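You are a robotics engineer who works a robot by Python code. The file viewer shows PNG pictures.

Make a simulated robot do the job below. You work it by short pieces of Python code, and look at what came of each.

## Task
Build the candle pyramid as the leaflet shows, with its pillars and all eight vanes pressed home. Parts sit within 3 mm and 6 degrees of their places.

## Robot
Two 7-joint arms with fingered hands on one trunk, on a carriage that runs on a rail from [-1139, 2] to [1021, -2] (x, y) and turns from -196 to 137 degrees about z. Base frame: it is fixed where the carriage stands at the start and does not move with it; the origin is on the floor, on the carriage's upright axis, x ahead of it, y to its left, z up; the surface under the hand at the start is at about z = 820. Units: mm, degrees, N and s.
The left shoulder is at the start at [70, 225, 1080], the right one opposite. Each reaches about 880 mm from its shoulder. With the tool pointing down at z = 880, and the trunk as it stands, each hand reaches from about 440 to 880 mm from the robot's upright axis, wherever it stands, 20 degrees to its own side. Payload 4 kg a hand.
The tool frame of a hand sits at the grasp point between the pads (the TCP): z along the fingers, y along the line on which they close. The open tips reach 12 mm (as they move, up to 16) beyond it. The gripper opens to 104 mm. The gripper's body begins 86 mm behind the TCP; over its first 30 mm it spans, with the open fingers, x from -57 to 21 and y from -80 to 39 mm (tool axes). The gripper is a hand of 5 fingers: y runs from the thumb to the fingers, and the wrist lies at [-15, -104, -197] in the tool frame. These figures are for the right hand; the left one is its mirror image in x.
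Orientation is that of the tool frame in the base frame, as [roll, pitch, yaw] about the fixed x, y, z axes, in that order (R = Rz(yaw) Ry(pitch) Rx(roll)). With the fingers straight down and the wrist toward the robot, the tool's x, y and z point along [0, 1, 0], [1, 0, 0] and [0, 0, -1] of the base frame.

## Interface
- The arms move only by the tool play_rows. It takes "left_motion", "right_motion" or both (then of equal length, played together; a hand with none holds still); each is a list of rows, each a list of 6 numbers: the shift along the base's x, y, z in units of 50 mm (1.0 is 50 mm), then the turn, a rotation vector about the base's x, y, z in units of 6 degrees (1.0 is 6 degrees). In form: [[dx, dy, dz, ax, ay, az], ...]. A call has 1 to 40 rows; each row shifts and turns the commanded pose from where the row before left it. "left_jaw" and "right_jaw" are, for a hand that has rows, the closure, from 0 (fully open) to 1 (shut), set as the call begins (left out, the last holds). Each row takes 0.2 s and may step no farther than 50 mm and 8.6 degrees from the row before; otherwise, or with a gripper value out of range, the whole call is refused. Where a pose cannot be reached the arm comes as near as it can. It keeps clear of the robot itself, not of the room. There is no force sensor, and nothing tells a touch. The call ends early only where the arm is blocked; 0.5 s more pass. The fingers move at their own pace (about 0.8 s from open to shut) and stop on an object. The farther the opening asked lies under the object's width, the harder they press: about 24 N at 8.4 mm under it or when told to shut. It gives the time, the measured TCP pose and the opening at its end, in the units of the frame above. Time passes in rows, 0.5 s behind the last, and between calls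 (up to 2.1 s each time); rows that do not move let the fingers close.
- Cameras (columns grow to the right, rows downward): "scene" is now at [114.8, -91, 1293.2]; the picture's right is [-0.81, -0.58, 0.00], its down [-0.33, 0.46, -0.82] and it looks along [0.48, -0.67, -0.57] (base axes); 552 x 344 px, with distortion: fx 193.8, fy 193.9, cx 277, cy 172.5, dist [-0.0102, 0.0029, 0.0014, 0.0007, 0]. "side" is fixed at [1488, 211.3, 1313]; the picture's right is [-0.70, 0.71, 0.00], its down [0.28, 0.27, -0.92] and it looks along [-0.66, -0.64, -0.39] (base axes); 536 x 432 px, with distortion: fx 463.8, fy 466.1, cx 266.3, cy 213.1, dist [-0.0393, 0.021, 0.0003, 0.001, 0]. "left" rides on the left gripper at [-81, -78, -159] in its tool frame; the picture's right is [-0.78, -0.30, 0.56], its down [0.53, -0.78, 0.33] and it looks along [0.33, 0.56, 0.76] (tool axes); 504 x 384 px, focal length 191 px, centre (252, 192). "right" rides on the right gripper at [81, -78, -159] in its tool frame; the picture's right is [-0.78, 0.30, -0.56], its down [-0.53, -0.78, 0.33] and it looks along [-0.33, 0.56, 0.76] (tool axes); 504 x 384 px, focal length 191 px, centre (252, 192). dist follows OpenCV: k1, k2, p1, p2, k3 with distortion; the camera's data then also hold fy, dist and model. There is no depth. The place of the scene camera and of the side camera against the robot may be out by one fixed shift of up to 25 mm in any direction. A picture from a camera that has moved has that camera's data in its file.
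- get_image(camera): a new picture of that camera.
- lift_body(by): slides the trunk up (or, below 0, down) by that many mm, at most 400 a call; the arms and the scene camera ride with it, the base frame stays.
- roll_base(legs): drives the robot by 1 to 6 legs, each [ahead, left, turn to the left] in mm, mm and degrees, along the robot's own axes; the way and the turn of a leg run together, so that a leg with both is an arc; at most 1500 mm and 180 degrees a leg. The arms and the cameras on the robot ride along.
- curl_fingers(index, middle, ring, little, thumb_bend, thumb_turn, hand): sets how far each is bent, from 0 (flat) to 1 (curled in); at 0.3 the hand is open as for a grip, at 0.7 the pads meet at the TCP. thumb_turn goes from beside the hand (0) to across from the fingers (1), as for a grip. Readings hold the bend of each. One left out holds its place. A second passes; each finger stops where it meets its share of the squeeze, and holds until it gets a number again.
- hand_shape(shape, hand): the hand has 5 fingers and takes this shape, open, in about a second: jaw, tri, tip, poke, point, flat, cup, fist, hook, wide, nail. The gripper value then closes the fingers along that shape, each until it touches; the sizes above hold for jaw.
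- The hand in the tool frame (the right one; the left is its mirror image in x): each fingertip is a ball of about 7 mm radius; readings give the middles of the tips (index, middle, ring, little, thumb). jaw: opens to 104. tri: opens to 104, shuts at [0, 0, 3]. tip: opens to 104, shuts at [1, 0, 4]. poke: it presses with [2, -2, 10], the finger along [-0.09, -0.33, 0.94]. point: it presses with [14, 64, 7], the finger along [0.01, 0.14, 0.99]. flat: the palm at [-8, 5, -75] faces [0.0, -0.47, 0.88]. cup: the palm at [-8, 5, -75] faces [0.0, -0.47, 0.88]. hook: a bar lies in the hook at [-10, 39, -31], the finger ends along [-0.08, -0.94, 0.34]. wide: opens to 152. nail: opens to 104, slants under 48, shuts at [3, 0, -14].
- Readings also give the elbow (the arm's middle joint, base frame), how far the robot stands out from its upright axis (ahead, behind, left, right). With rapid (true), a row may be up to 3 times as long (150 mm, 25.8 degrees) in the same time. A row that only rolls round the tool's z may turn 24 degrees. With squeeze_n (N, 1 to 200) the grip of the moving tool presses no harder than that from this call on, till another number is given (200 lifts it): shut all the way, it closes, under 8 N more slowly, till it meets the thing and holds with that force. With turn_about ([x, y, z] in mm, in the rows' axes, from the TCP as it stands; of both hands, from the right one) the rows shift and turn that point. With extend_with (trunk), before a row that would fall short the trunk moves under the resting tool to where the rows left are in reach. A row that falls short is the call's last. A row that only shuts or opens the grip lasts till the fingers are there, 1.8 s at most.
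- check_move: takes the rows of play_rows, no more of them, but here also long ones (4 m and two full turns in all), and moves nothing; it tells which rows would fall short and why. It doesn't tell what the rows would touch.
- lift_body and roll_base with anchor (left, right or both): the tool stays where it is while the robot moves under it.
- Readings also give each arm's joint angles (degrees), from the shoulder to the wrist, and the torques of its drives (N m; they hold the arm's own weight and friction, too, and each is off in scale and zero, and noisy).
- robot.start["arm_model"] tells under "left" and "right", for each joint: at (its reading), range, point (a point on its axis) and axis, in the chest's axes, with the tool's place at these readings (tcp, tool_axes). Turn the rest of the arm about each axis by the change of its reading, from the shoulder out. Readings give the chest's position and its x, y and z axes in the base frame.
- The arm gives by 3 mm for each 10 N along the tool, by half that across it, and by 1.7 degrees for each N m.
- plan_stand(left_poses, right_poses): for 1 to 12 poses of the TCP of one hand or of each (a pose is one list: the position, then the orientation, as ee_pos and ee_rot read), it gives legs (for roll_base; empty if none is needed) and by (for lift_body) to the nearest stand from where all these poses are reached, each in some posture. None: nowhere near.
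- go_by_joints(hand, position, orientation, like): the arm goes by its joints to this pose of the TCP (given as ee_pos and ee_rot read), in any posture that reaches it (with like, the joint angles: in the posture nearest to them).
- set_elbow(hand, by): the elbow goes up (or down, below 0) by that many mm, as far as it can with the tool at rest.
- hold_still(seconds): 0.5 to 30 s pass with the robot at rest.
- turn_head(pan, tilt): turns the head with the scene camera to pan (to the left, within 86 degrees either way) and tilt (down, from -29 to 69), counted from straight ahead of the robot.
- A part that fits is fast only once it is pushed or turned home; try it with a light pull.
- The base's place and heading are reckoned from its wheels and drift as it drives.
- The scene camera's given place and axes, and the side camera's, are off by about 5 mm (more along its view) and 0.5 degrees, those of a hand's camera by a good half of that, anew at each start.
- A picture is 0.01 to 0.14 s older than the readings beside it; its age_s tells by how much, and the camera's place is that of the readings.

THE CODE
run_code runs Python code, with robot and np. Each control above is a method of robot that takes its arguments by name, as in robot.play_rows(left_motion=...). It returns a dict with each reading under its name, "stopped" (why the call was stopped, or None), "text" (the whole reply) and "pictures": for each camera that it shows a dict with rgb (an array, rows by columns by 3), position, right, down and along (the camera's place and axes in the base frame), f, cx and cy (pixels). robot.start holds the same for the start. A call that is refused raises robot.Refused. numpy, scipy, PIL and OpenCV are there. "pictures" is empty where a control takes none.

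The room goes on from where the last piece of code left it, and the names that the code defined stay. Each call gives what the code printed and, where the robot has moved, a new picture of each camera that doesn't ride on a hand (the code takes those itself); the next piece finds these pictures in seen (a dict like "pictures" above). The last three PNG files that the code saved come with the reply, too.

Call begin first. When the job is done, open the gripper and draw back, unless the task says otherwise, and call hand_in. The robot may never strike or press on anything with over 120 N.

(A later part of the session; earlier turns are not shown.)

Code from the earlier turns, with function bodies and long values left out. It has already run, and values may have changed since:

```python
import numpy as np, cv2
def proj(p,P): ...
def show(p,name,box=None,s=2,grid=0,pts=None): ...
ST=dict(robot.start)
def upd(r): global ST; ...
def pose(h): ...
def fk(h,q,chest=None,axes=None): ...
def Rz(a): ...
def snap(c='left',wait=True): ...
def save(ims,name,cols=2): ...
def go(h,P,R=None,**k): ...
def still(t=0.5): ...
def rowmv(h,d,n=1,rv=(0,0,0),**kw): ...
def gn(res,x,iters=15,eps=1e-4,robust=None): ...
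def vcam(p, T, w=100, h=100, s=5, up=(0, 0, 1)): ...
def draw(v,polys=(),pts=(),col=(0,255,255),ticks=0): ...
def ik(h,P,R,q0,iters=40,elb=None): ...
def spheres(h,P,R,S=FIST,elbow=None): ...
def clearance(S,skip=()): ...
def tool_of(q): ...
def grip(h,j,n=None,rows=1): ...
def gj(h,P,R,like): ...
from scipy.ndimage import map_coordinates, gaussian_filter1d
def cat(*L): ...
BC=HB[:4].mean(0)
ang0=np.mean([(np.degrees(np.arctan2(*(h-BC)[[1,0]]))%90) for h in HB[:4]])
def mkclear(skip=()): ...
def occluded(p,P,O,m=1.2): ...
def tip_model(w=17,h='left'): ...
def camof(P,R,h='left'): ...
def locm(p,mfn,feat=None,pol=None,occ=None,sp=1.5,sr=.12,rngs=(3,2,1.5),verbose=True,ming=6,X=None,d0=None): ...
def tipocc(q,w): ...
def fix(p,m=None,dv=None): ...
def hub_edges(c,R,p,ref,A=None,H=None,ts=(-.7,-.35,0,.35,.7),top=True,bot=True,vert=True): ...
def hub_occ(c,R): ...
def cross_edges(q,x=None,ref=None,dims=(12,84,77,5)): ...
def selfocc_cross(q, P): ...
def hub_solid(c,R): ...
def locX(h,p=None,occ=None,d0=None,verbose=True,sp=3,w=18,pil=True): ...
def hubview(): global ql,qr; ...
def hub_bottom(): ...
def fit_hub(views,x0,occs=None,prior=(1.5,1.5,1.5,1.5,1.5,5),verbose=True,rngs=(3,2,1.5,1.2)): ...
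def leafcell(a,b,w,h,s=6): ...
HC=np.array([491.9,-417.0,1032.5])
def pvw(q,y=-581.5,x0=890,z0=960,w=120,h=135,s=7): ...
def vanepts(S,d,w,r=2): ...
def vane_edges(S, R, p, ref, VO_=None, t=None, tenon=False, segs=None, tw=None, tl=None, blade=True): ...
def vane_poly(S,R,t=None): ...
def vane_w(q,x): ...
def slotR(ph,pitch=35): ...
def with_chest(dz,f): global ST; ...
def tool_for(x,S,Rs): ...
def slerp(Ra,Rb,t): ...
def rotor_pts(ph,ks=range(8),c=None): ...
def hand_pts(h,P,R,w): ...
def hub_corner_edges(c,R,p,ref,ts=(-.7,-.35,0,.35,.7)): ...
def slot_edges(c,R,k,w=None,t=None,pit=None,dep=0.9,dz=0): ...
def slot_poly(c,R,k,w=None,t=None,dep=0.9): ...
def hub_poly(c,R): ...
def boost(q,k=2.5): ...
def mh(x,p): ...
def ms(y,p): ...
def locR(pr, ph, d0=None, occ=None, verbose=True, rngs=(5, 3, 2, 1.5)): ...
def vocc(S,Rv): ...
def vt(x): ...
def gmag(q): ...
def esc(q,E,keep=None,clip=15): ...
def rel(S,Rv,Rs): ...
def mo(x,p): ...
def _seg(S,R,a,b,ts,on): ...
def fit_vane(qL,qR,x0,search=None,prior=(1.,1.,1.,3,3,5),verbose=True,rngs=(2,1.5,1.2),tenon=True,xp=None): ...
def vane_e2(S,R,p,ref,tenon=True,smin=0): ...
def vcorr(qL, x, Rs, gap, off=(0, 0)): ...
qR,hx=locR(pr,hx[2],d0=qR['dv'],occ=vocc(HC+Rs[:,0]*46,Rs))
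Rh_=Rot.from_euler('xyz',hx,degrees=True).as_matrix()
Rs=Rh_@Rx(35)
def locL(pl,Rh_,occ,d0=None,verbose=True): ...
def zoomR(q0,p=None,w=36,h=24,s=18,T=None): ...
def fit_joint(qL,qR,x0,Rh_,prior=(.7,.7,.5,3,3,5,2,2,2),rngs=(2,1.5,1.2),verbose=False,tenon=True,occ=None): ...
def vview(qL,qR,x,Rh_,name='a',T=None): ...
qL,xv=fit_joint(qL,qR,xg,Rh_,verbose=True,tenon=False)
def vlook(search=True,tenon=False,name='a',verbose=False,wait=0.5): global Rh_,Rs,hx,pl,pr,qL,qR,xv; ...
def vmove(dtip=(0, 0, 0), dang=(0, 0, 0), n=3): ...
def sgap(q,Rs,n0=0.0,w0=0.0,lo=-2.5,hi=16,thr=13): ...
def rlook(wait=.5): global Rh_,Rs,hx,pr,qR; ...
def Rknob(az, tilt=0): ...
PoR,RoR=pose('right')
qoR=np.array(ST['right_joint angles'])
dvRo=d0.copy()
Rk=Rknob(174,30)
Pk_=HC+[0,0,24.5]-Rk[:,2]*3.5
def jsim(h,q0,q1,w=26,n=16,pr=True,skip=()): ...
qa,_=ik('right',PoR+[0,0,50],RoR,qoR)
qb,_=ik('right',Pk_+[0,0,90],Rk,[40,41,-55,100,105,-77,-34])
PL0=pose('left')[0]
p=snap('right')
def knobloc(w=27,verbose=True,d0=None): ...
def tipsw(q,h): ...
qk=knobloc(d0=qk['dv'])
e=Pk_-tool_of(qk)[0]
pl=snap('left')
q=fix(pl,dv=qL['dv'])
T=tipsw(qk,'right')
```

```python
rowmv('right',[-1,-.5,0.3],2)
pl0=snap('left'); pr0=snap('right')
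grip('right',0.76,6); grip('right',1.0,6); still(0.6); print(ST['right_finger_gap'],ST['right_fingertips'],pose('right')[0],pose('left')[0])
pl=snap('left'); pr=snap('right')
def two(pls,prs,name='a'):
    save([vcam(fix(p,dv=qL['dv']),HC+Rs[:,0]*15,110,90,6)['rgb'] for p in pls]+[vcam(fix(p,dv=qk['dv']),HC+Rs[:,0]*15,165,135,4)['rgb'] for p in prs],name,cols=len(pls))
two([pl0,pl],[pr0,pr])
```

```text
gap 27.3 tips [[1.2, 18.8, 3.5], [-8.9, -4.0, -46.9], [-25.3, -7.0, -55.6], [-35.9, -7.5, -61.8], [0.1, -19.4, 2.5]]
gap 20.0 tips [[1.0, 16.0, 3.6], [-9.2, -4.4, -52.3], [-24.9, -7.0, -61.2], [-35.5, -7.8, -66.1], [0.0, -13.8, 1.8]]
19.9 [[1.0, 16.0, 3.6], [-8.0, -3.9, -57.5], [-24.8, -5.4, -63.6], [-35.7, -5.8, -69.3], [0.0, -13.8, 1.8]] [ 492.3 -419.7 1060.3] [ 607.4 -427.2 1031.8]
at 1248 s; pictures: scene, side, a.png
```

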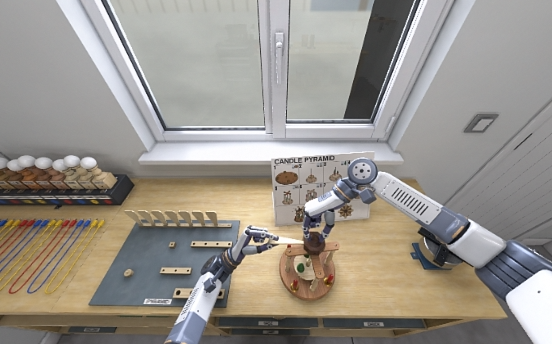

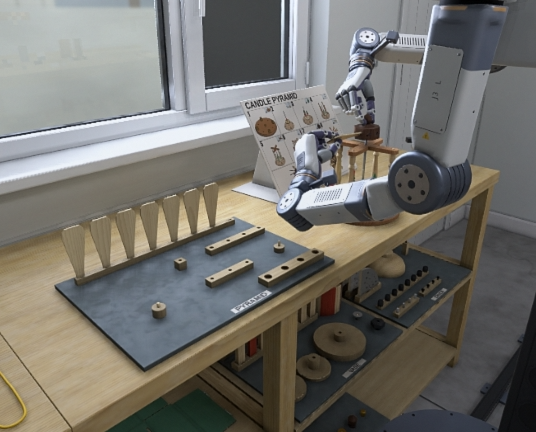

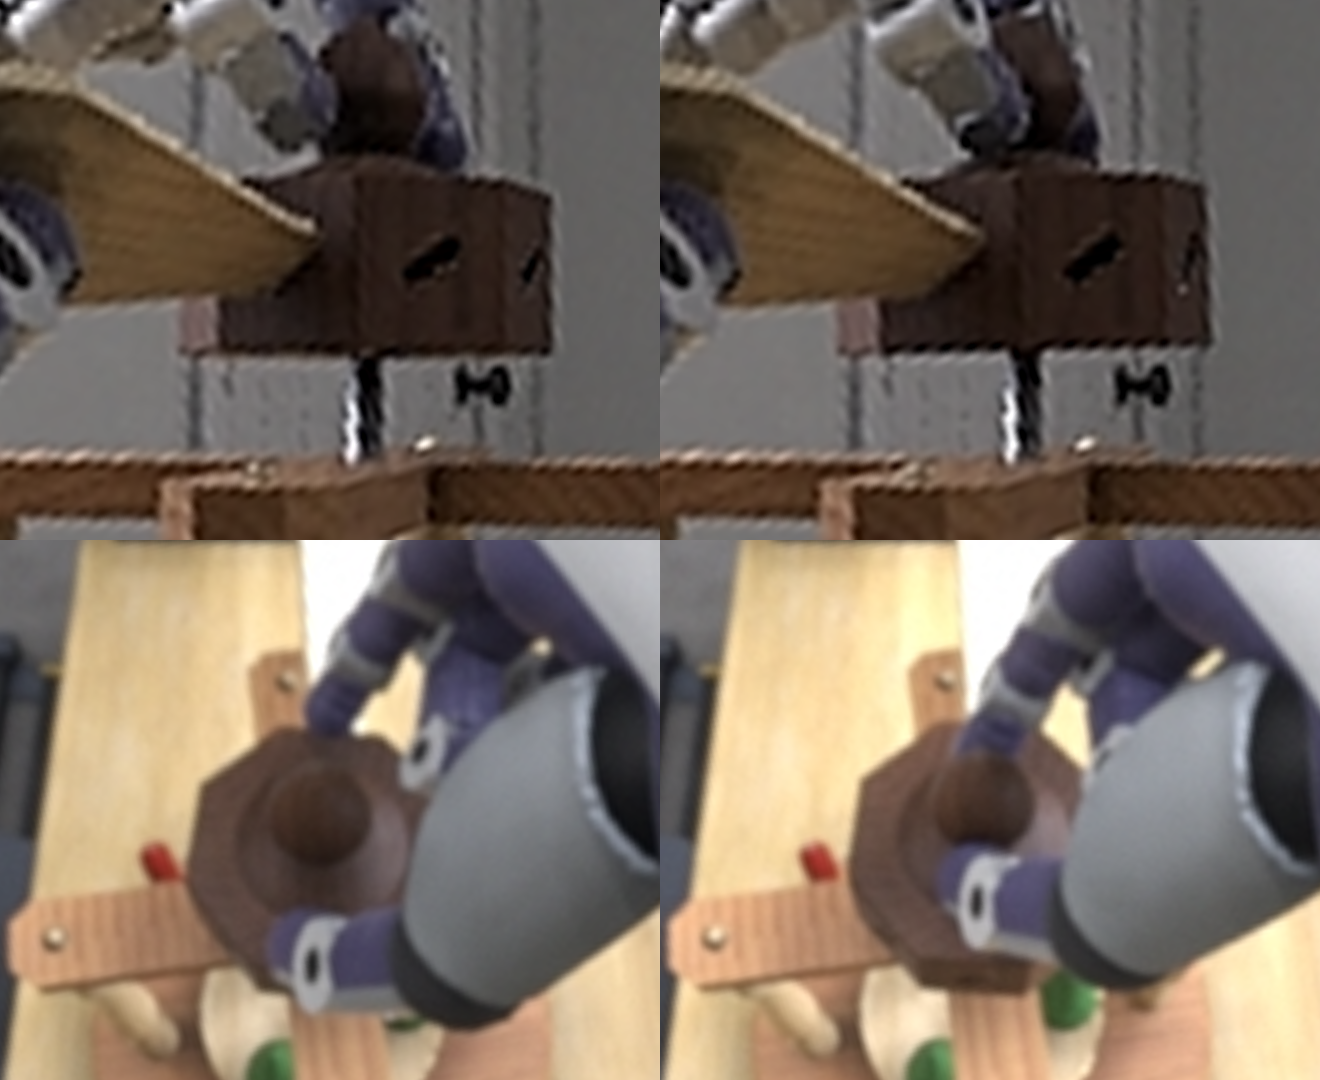

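```python
def both(dl,dr,n=4,**kw):
    return upd(robot.play_rows(left_motion=[list(map(float,np.r_[np.array(dl)/50/n,0,0,0]))]*n,right_motion=[list(map(float,np.r_[np.array(dr)/50/n,0,0,0]))]*n,**kw))
def force(h,t0):
    q=np.array(ST[h+'_joint angles']); P,R,pts,axs=fk(h,q); J=np.cross(axs,P-pts)/1000
    return np.linalg.lstsq(J,np.array(ST[h+'_joint torques'])-t0,rcond=None)[0]
def shiftpx(p0,p1,uv,r=10):
    a=cv2.cvtColor(p0['rgb'],cv2.COLOR_RGB2GRAY).astype(np.float32); b=cv2.cvtColor(p1['rgb'],cv2.COLOR_RGB2GRAY).astype(np.float32)
    a=cv2.GaussianBlur(a,(0,0),.8); b=cv2.GaussianBlur(b,(0,0),.8); g=np.arange(-r,r+1.); U,Vv=np.meshgrid(g+uv[0],g+uv[1]); A=map_coordinates(a,[Vv,U],order=1); A=A-A.mean()
    def res(s): B=map_coordinates(b,[Vv+s[1],U+s[0]],order=1); return (B-B.mean()-A).ravel()
    best=min(((res([i,j])**2).sum(),i,j) for i in range(-6,7) for j in range(-6,7))
    return gn(res,np.array(best[1:],float),iters=6,eps=.05)[0]
def shiftmm(q,p0,p1,X,r=10):
    uv=proj(q,X)[0]; s=shiftpx(p0,p1,uv,r); A=np.c_[proj(q,X+[1,0,0])[0]-uv,proj(q,X+[0,1,0])[0]-uv]; return np.linalg.solve(A,s)@Rz(hx[2])[:2,:2]
def topstate(p0,p1):
    H=shiftmm(qk,p0,p1,HC+Rz(hx[2]+90)@[30,0,14],14); C=shiftmm(qk,p0,p1,np.r_[BC[:2],999]+Rz(ang0+90)@[74,0,0],13); B=shiftmm(qk,p0,p1,np.r_[BC[:2],850]+Rz(ang0+135)@[82,0,0],10)
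    return 'hub %s cross %s base %s'%(H.round(1),C.round(1),B.round(1))
D=Rz(hx[2])@[1,0,0]; prA=pr; plA=pl; tL=np.array(ST['left_joint torques']); tR=np.array(ST['right_joint torques']); PLA=pose('left')[0]; PRA=pose('right')[0]
print('on closing',topstate(pr0,pr))
def pstat():
    global pl,pr
    still(0.5); pl=snap('left'); pr=snap('right'); Q=Rz(hx[2])
    print('L',((pose('left')[0]-PLA)@Q).round(1),'R',((pose('right')[0]-PRA)@Q).round(1),'FL',(force('left',tL)@Q).round(1),'FR',(force('right',tR)@Q).round(1),topstate(prA,pr),'\n    tipsL',ST['left_fingertips'][0],ST['left_fingertips'][4],'tipsR',ST['right_fingertips'][0],ST['right_fingertips'][4])
both(-D*1.5,D*0.5); pstat(); a1=(pl,pr)
both(-D*1.2,D*0.8); pstat(); a2=(pl,pr)
two([plA,a1[0],a2[0]],[prA,a1[1],a2[1]])
```

```text
on closing hub [0.5 0.1] cross [0.7 0. ] base [ 0.4 -0. ]
L [-1.4  0.1 -0.1] R [0.2 0.  0.5] FL [-1.7 -0.2  0.8] FR [ 2.9  0.2 -0.4] hub [-0.   0.1] cross [-0.3  0.2] base [ 0.1 -0.1] 
    tipsL [-2.5, 6.6, 3.5] [-0.2, -5.9, 3.0] tipsR [0.9, 15.3, 3.3] [0.6, -15.1, 3.2]
L [-1.8 -0.5  0.3] R [1.  0.5 2. ] FL [-3.2  0.6  1.2] FR [ 4.2 -0.1 -1.6] hub [-0.4  0. ] cross [-0.9  0. ] base [-0.6 -0.1] 
    tipsL [-2.0, 6.5, 4.9] [-0.7, -4.5, 3.1] tipsR [0.9, 15.3, 3.3] [-0.1, -16.2, 3.5]
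at 1251 s; pictures: scene, side, a.png
```

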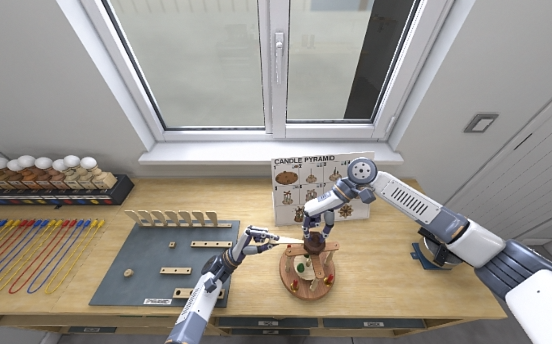

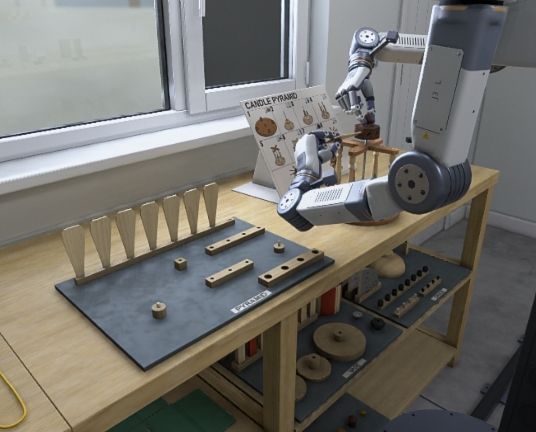

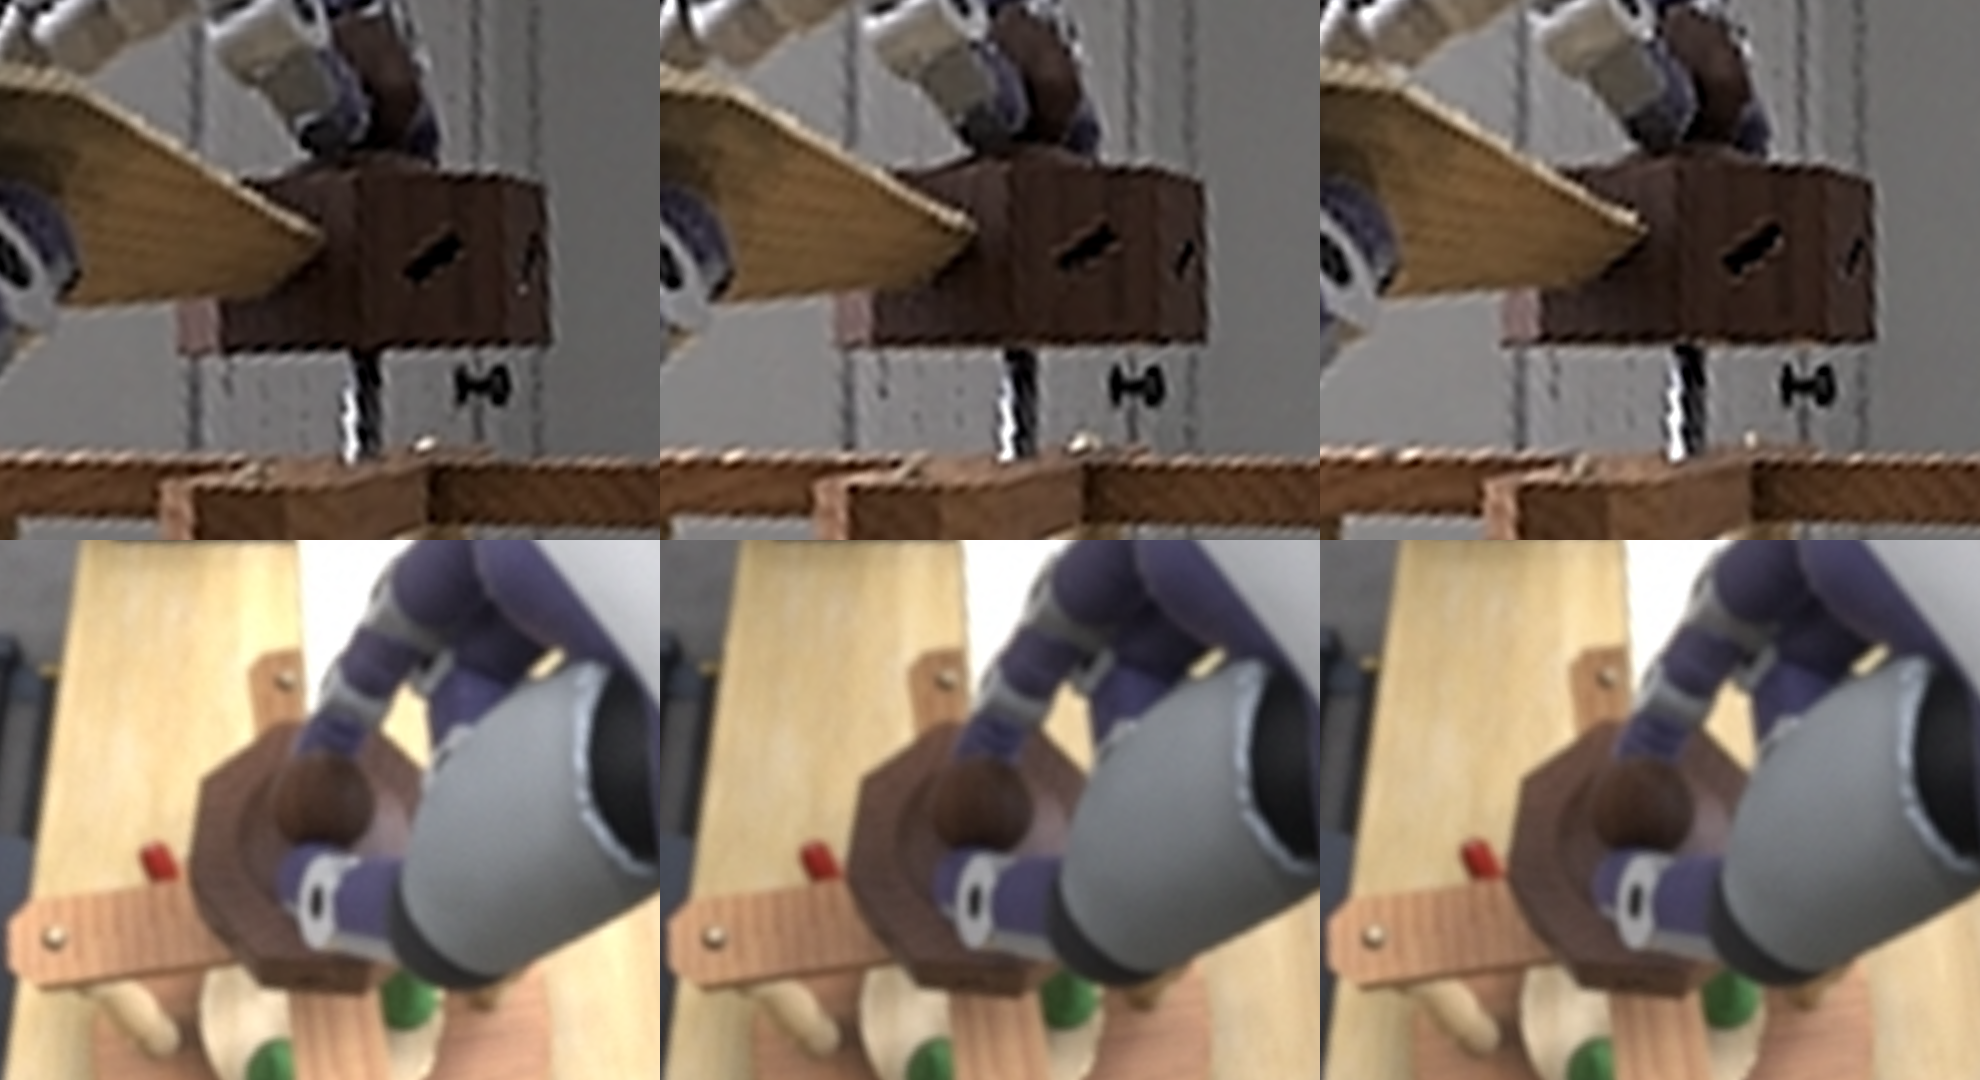

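```python
both(-D*0.8,D*0.4+[0,0,-1.6]); pstat(); a1=(pl,pr)
both(-D*1.3,D*0.8+[0,0,-.4]); pstat(); a2=(pl,pr)
both(-D*1.0,D*0.7+[0,0,-.3]); pstat(); a3=(pl,pr)
two([a1[0],a2[0],a3[0]],[a1[1],a2[1],a3[1]])
```

```text
L [-1.9 -0.5  0.3] R [-0.  -0.9  0. ] FL [-2.8  0.6  0.5] FR [ 3.2 -0.2  0. ] hub [-0.1  0.1] cross [-0.1  0.5] base [-0.1  0.2] 
    tipsL [-2.0, 6.5, 4.9] [-0.1, -5.8, 2.5] tipsR [0.5, 15.2, 3.1] [-0.1, -16.2, 3.5]
L [-2.8  0.  -0.7] R [ 0.1 -1.1  0. ] FL [-3.9 -0.3  1.2] FR [4.2 0.9 0. ] hub [-0.6 -0.2] cross [-0.1  0.4] base [0.  0.3] 
    tipsL [-1.9, 6.5, 5.4] [-1.4, -5.9, 3.3] tipsR [1.1, 13.9, 3.3] [0.0, -17.3, 2.9]
L [-5.3  0.1 -0.7] R [ 2.1 -0.4 -1.7] FL [-0.4  0.7 -0. ] FR [ 2.7  0.7 -3.2] hub [-1.2  0.4] cross [-1.6  0.8] base [-3.4  0.4] 
    tipsL [-2.6, 3.5, 3.8] [-1.7, -6.1, 2.7] tipsR [-0.1, 15.4, 2.8] [-1.0, -14.5, 3.1]
at 1256 s; pictures: scene, side, a.png
```

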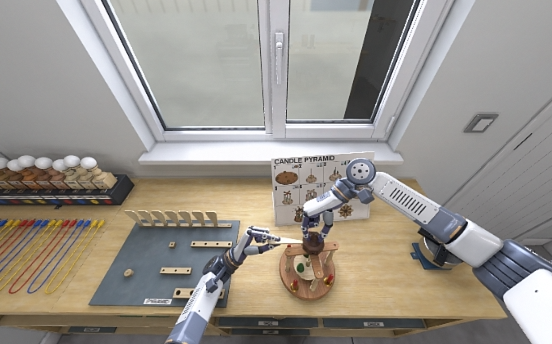

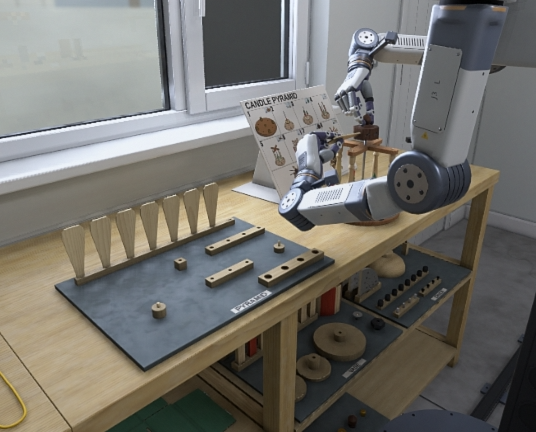

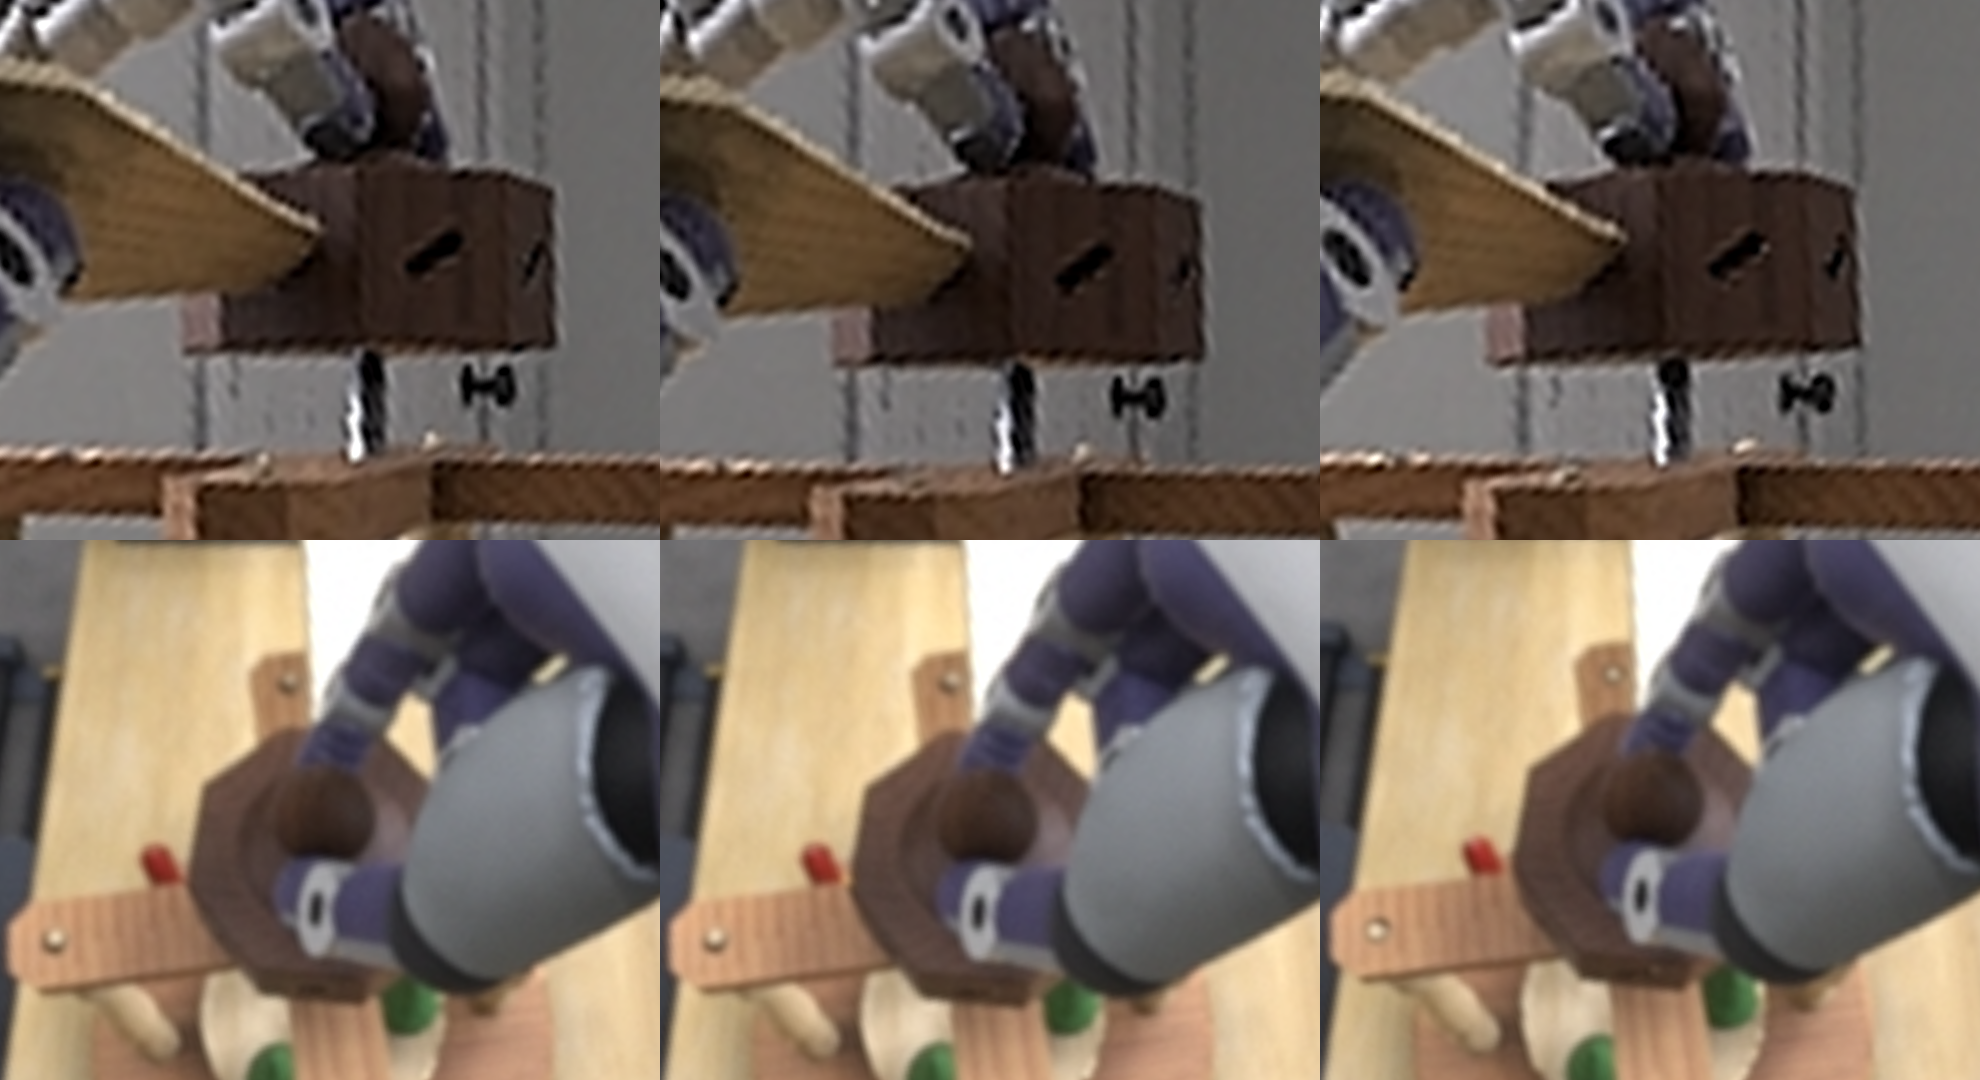

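```python
both(D*0.0,-D*1.5+[0,0,1.0]); grip('right',0.6,200); pstat(); prB=pr; a1=(pl,pr)
rowmv('left',D*2,3); pstat(); print(topstate(prB,pr)); a2=(pl,pr)
rowmv('left',D*2,3); pstat(); print(topstate(prB,pr)); a3=(pl,pr)
two([a1[0],a2[0],a3[0]],[a1[1],a2[1],a3[1]])
```

```text
gap 42.2 tips [[-0.1, 27.7, 3.7], [-9.3, -3.6, -47.5], [-24.8, -6.6, -55.9], [-36.8, -8.4, -61.6], [-0.7, -28.6, 2.6]]
L [-6.1 -0.3 -1.6] R [ 1.6  0.3 -0.2] FL [ 0.4  0.1 -0. ] FR [-0.6 -0.1 -1. ] hub [-0.2 -0.3] cross [-0.2 -0. ] base [-2.  -0.3] 
    tipsL [-1.5, 3.7, 3.3] [0.0, -4.6, 2.7] tipsR [-0.1, 27.7, 3.7] [-0.7, -28.6, 2.6]
L [-5.3 -0.3  0.2] R [ 1.1  0.2 -0.3] FL [2.6 0.5 0.6] FR [-0.8  0.7 -0.3] hub [ 0.4 -0.1] cross [0.4 0.1] base [-1.6 -0.3] 
    tipsL [-1.5, 3.7, 3.3] [0.9, -6.2, 2.9] tipsR [-0.1, 27.7, 3.7] [-0.7, -28.6, 2.6]
hub [0.7 0.2] cross [0.7 0.1] base [0.4 0. ]
L [-2.7  0.7 -0.2] R [ 1.2  0.1 -0.3] FL [3.8 1.  0.2] FR [-0.5 -1.  -0. ] hub [ 1.5 -0.3] cross [ 2.1 -0.1] base [ 0.1 -0.5] 
    tipsL [-1.5, 3.7, 3.3] [0.9, -6.2, 2.9] tipsR [-0.1, 27.7, 3.7] [-0.7, -28.6, 2.6]
hub [1.8 0. ] cross [ 2.4 -0.1] base [ 2.1 -0.3]
at 1262 s; pictures: scene, side, a.png
```

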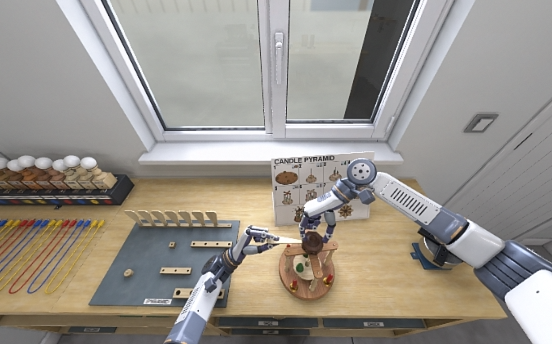

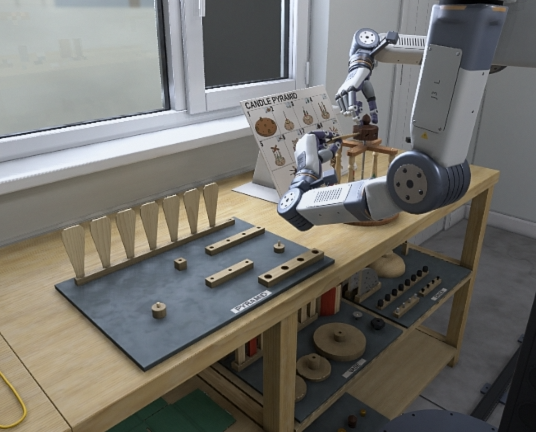

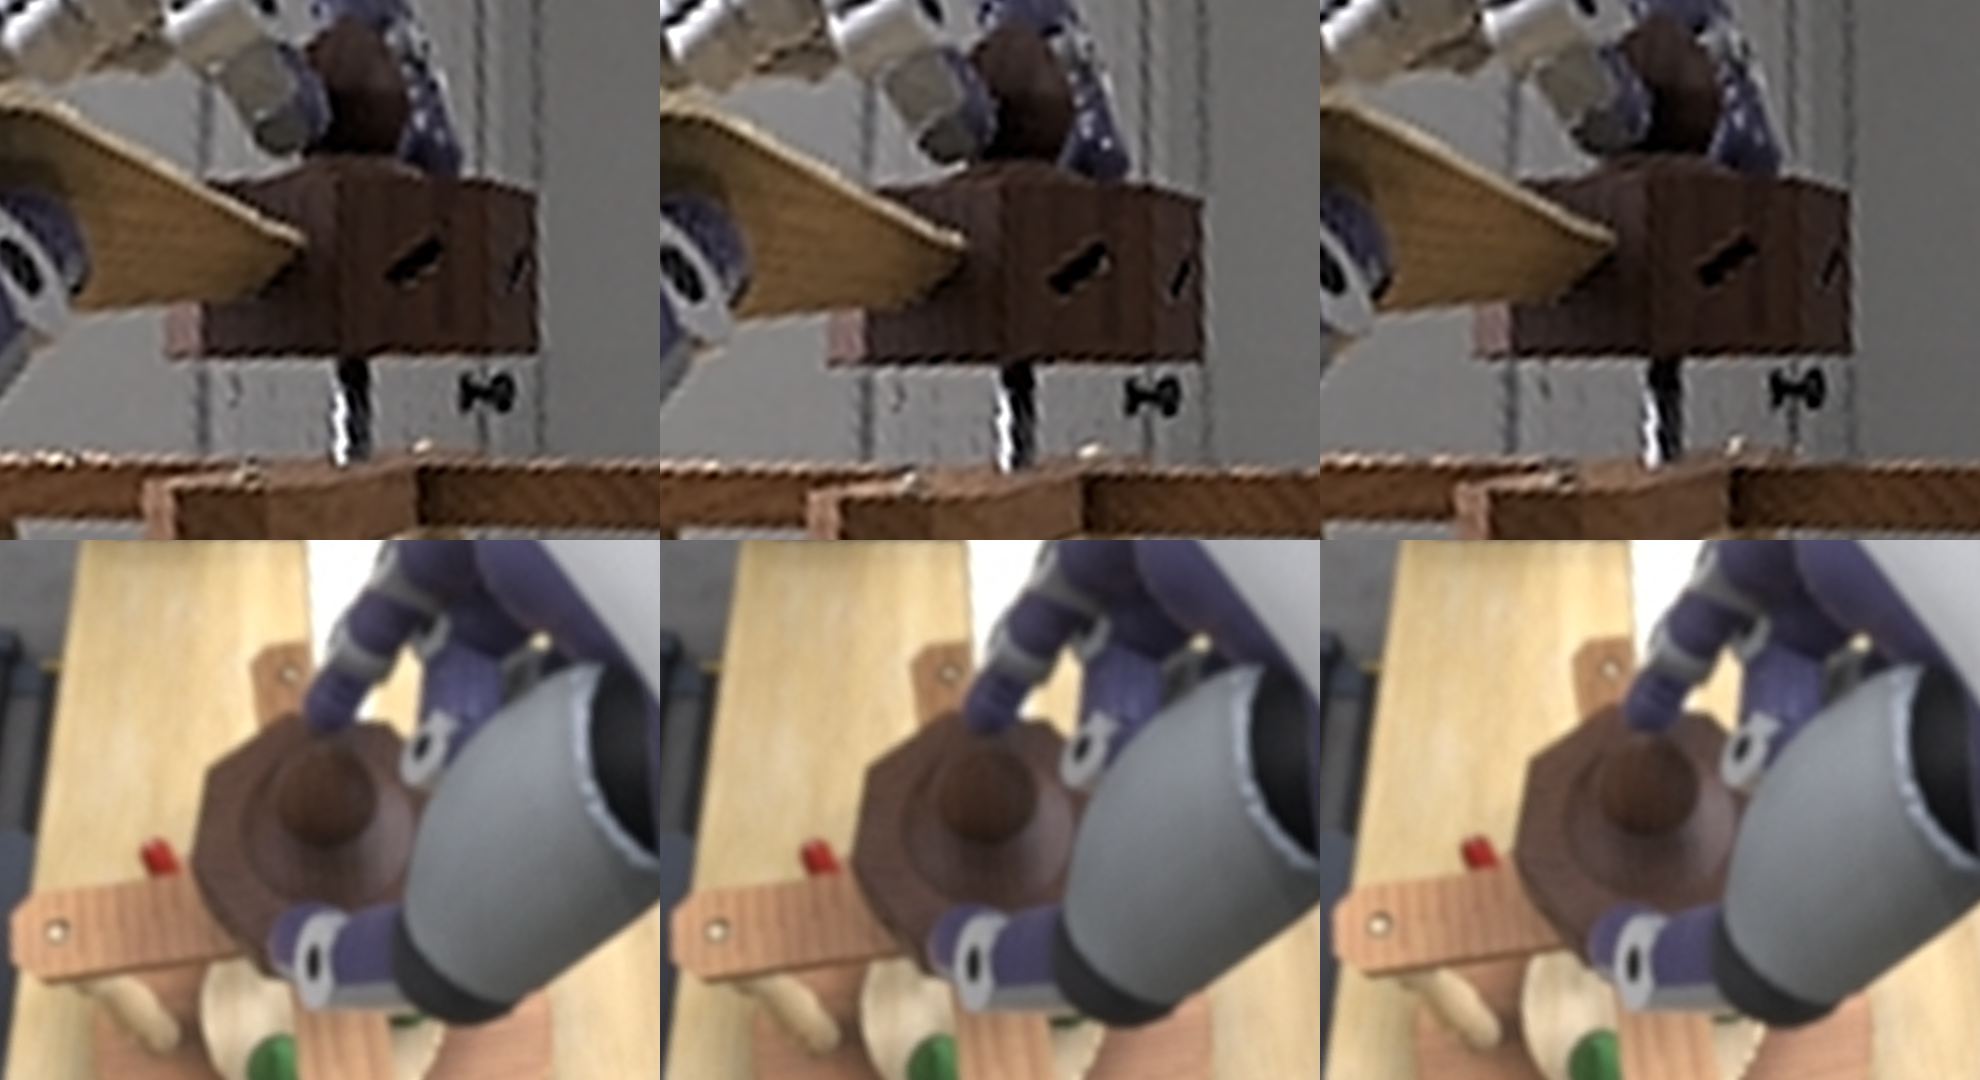

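```python
rowmv('left',-D*1.0,2)
def to_obs():
    P0,R0=pose('right'); rowmv('right',[0,0,HC[2]+118-P0[2]],5)
    gj('right',PoR+[0,0,50],RoR,qa); go('right',PoR,RoR,step=15,jaw=0.85,q=True); still(0.6)
to_obs(); qR=fix(snap('right'),dv=np.r_[dvRo,0,0,0])
xv[2]=1.0
r=vlook(); m=rlook(0)
```

```text
right at [463.5, -498.9, 1170.1] [44.6, 31.4, -87.7, 125.3, -45.2, -106.6, 43.9] [212.9, -283.2, 1194.7]
tip [-2.81  1.09 -1.79] ang [0.8 3.  1. ] hub [-0.1 -1.4 -7.9] dvR [-1.6  3.4  1. ] dvL [ 2.4  5.5 -2. ] xv [ 3.4  3.  -2.2  5.9  0.4  5.2] tips [-2.0, 4.6, 4.2] [-0.2, -5.2, 3.0]
hub moved [-2.42 -7.87 -4.05] [-0.9  3.  -5.4] L [ 604.4 -426.1 1031.6] gap [(0.6, 27)]
at 1271 s; pictures: scene, side, a.png
```

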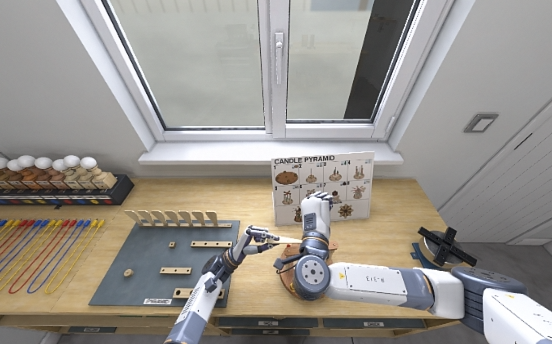

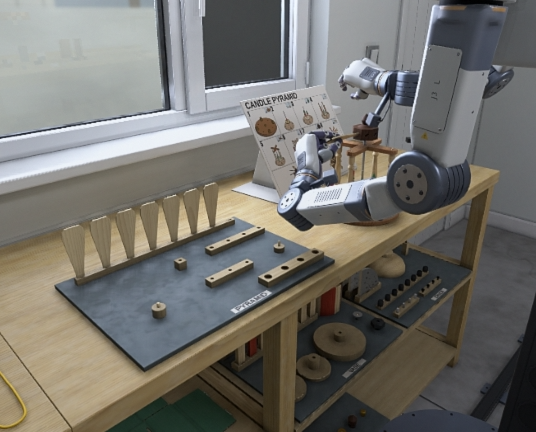

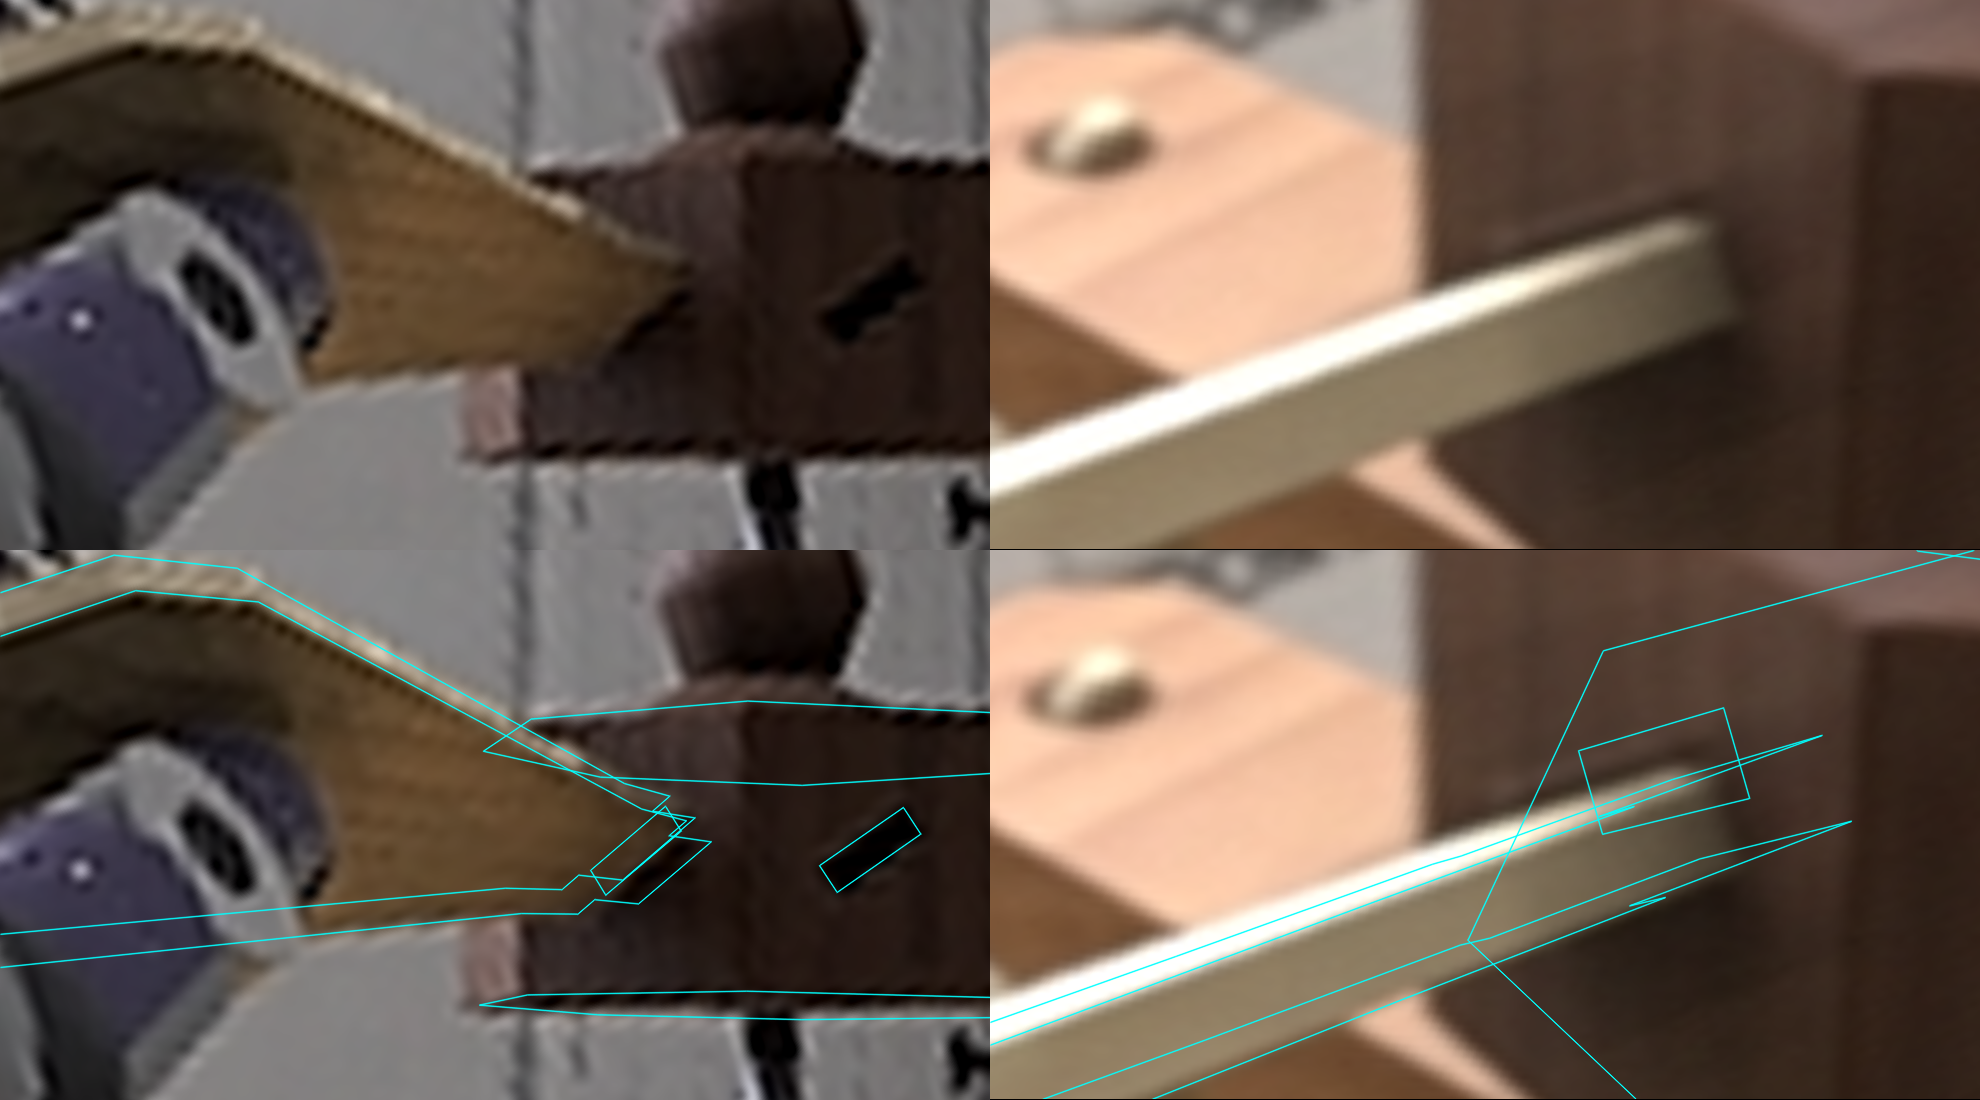

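```python
def coarseR(pr,ph,d0=None,occ=None,rad=7,phs=(0,)):
    d0=np.zeros(6) if d0 is None else np.array(d0,float); q=fix(pr,dv=d0); qb_=dict(q); qb_.pop('_g',None); qb_['rgb']=np.clip(q['rgb'].astype(np.float32)*2.5,0,400)
    a=HC-q['position']; a/=np.linalg.norm(a); u=np.cross(a,[0,0,1]); u/=np.linalg.norm(u); v=np.cross(a,u); best=[]
    for dp in phs:
        R=Rz(ph+dp); ref=(HC,R); E=cat(hub_edges(HC,R,q,ref),hub_corner_edges(HC,R,q,ref)); O=hub_occ(HC,R) if occ is None else np.r_[hub_occ(HC,R),occ]; k=~occluded(q,E[0],O)
        for i in np.arange(-rad,rad+.1,0.7):
            for j in np.arange(-rad,rad+.1,0.7):
                s=u*i+v*j; best.append((esc(qb_,(E[0]+s,E[1]+s,E[2]+s),k,clip=25),i,j,dp))
    best.sort(reverse=True); _,i,j,dp=best[0]; d0[:3]-=u*i+v*j; return d0,ph+dp
vo=vocc(HC+slotR(-6)[:,0]*30,slotR(-6))
dd,ph=coarseR(pr,-6.0,occ=vo); print(dd,ph); qR=fix(pr,dv=dd); hx=np.array([0,0,ph]); Rs=slotR(ph)
qL=fix(pl,dv=np.r_[1.5,1.4,-1.8,0,0,0]); xv=np.array([.5,1.2,0,6,1.5,5.])
m=rlook(0); m=rlook(0); d0=qR['dv'][:3].copy(); qR0=qR
v=vcam(qR,HC+[20,10,0],75,60,13); v['rgb']=np.clip(v['rgb']*1.5,0,255).astype(np.uint8)
v2=vcam(qR,HC+Rs[:,0]*45,50,40,19.5)
save([draw(v,hub_poly(HC,Rh_)[:2]+[slot_poly(HC,Rh_,k,dep=0) for k in(0,1)]),draw(v2,vane_poly(HC+Rs[:,0]*30,Rs))],'a')
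```

```text
[-3.89  4.14  1.88  0.    0.    0.  ] -6.0
hub moved [ 3.88  0.84 -0.55] [ 1.   0.5 -6.7] L [ 604.4 -426.1 1031.6] gap [(0.1, 26)]
hub moved [ 3.91  0.76 -0.54] [ 1.   0.5 -6.5] L [ 604.4 -426.1 1031.6] gap [(0.0, 26)]
at 1271 s; pictures: a.png
```

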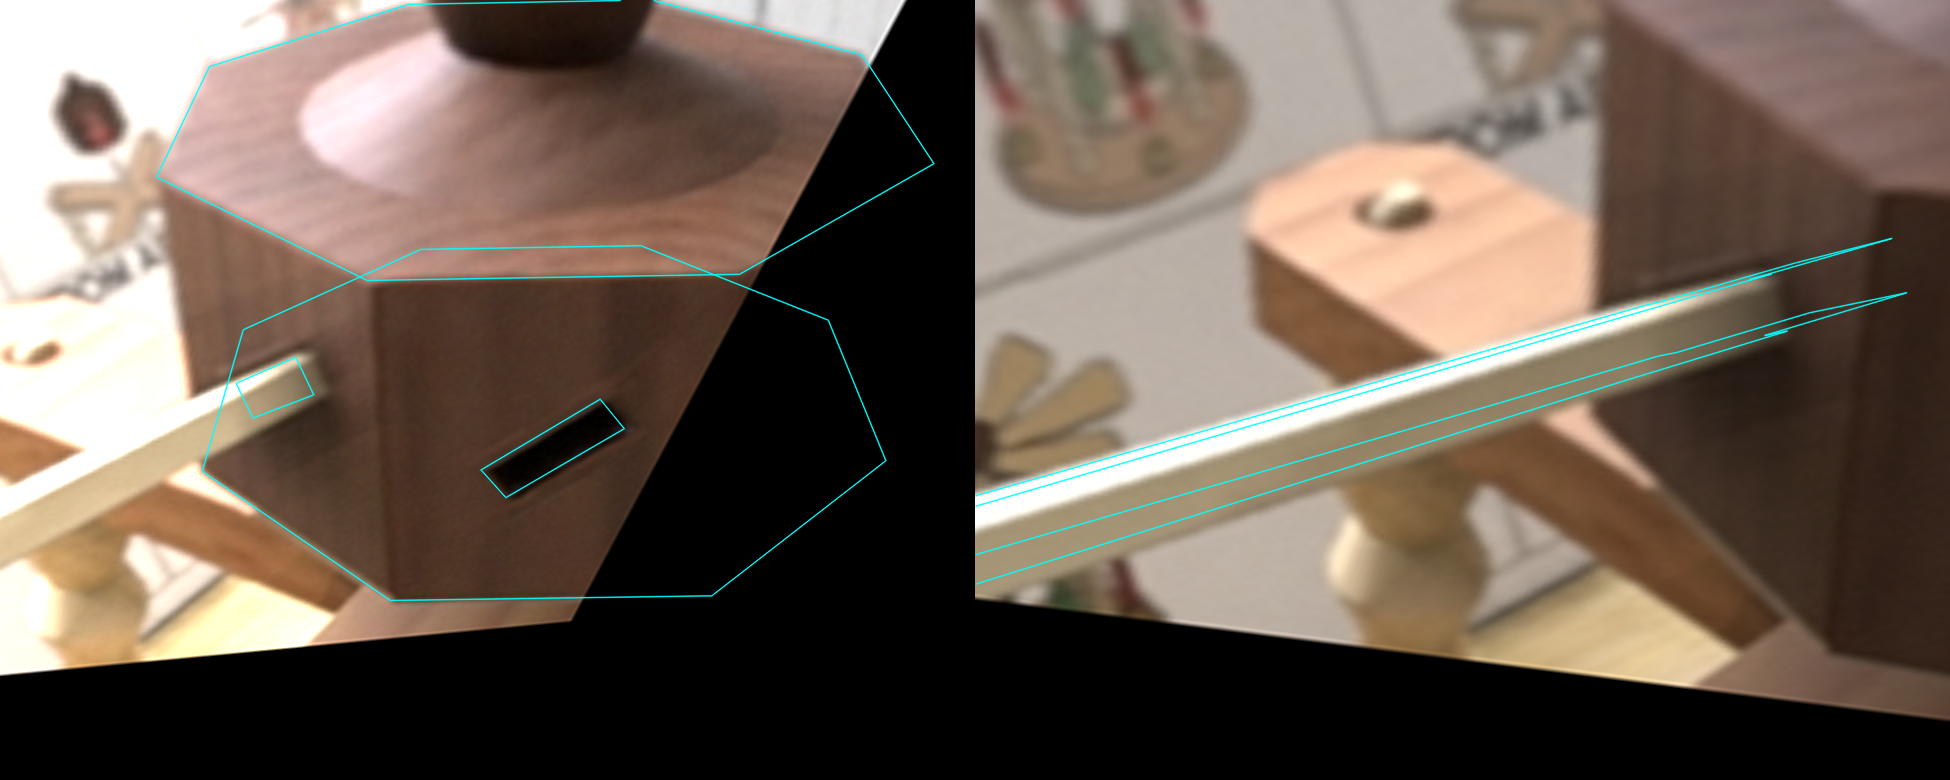

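```python
qL,xv=fit_joint(qL,qR,xv,Rh_,tenon=False,prior=(1.5,1.5,2,3,3,5,2,2,2)); print(xv,rel(*vane_w(qL,xv),Rs))
tL=np.array(ST['left_joint torques']); ims=[]
for dt,da in(([2.5,0,0],0),([0.5,0,0],2.5),([0.5,0,0],-5),([0.3,0,0],2.5),([-3.5,0,0],0)):
    vmove(dt,[da,0,0]); m=rlook(); print('   F',(force('left',tL)@Rz(hx[2])).round(1)); ims.append(zoomR(qR0,pr,s=22,w=30,h=20))
save(ims,'a',cols=3)
```

```text
[ 4.32  2.86 -2.37  6.31 -2.19  1.39] (array([-8.63,  3.4 ,  0.1 ]), array([ 3.3,  0.3, -1.8]))
hub moved [ 0.68 -0.12  0.06] [ 1.   0.6 -6.8] L [ 606.3 -427.8 1032.5] gap [(0.0, 23)]
   F [2.9 0.6 0.2]
hub moved [ 1.53 -0.13  0.05] [ 1.4  0.7 -6.6] L [ 606.9 -427.  1032.2] gap [(0.0, 26)]
   F [2.3 1.7 0.3]
hub moved [ 2.22 -0.07  0.1 ] [ 0.6  0.4 -6.5] L [ 606.7 -428.4 1032. ] gap [(0.0, 26)]
   F [ 1.5 -0.2 -0.1]
hub moved [2.19 0.01 0.08] [ 0.6  0.3 -6.6] L [ 606.7 -428.4 1032.1] gap [(0.1, 24)]
   F [1.3 1.1 0.4]
hub moved [ 0.72 -0.22  0.07] [ 0.4  0.2 -6.8] L [ 604.5 -428.4 1032.2] gap [(0.0, 26)]
   F [-0.8  0.2 -1.1]
at 1278 s; pictures: scene, side, a.png
```

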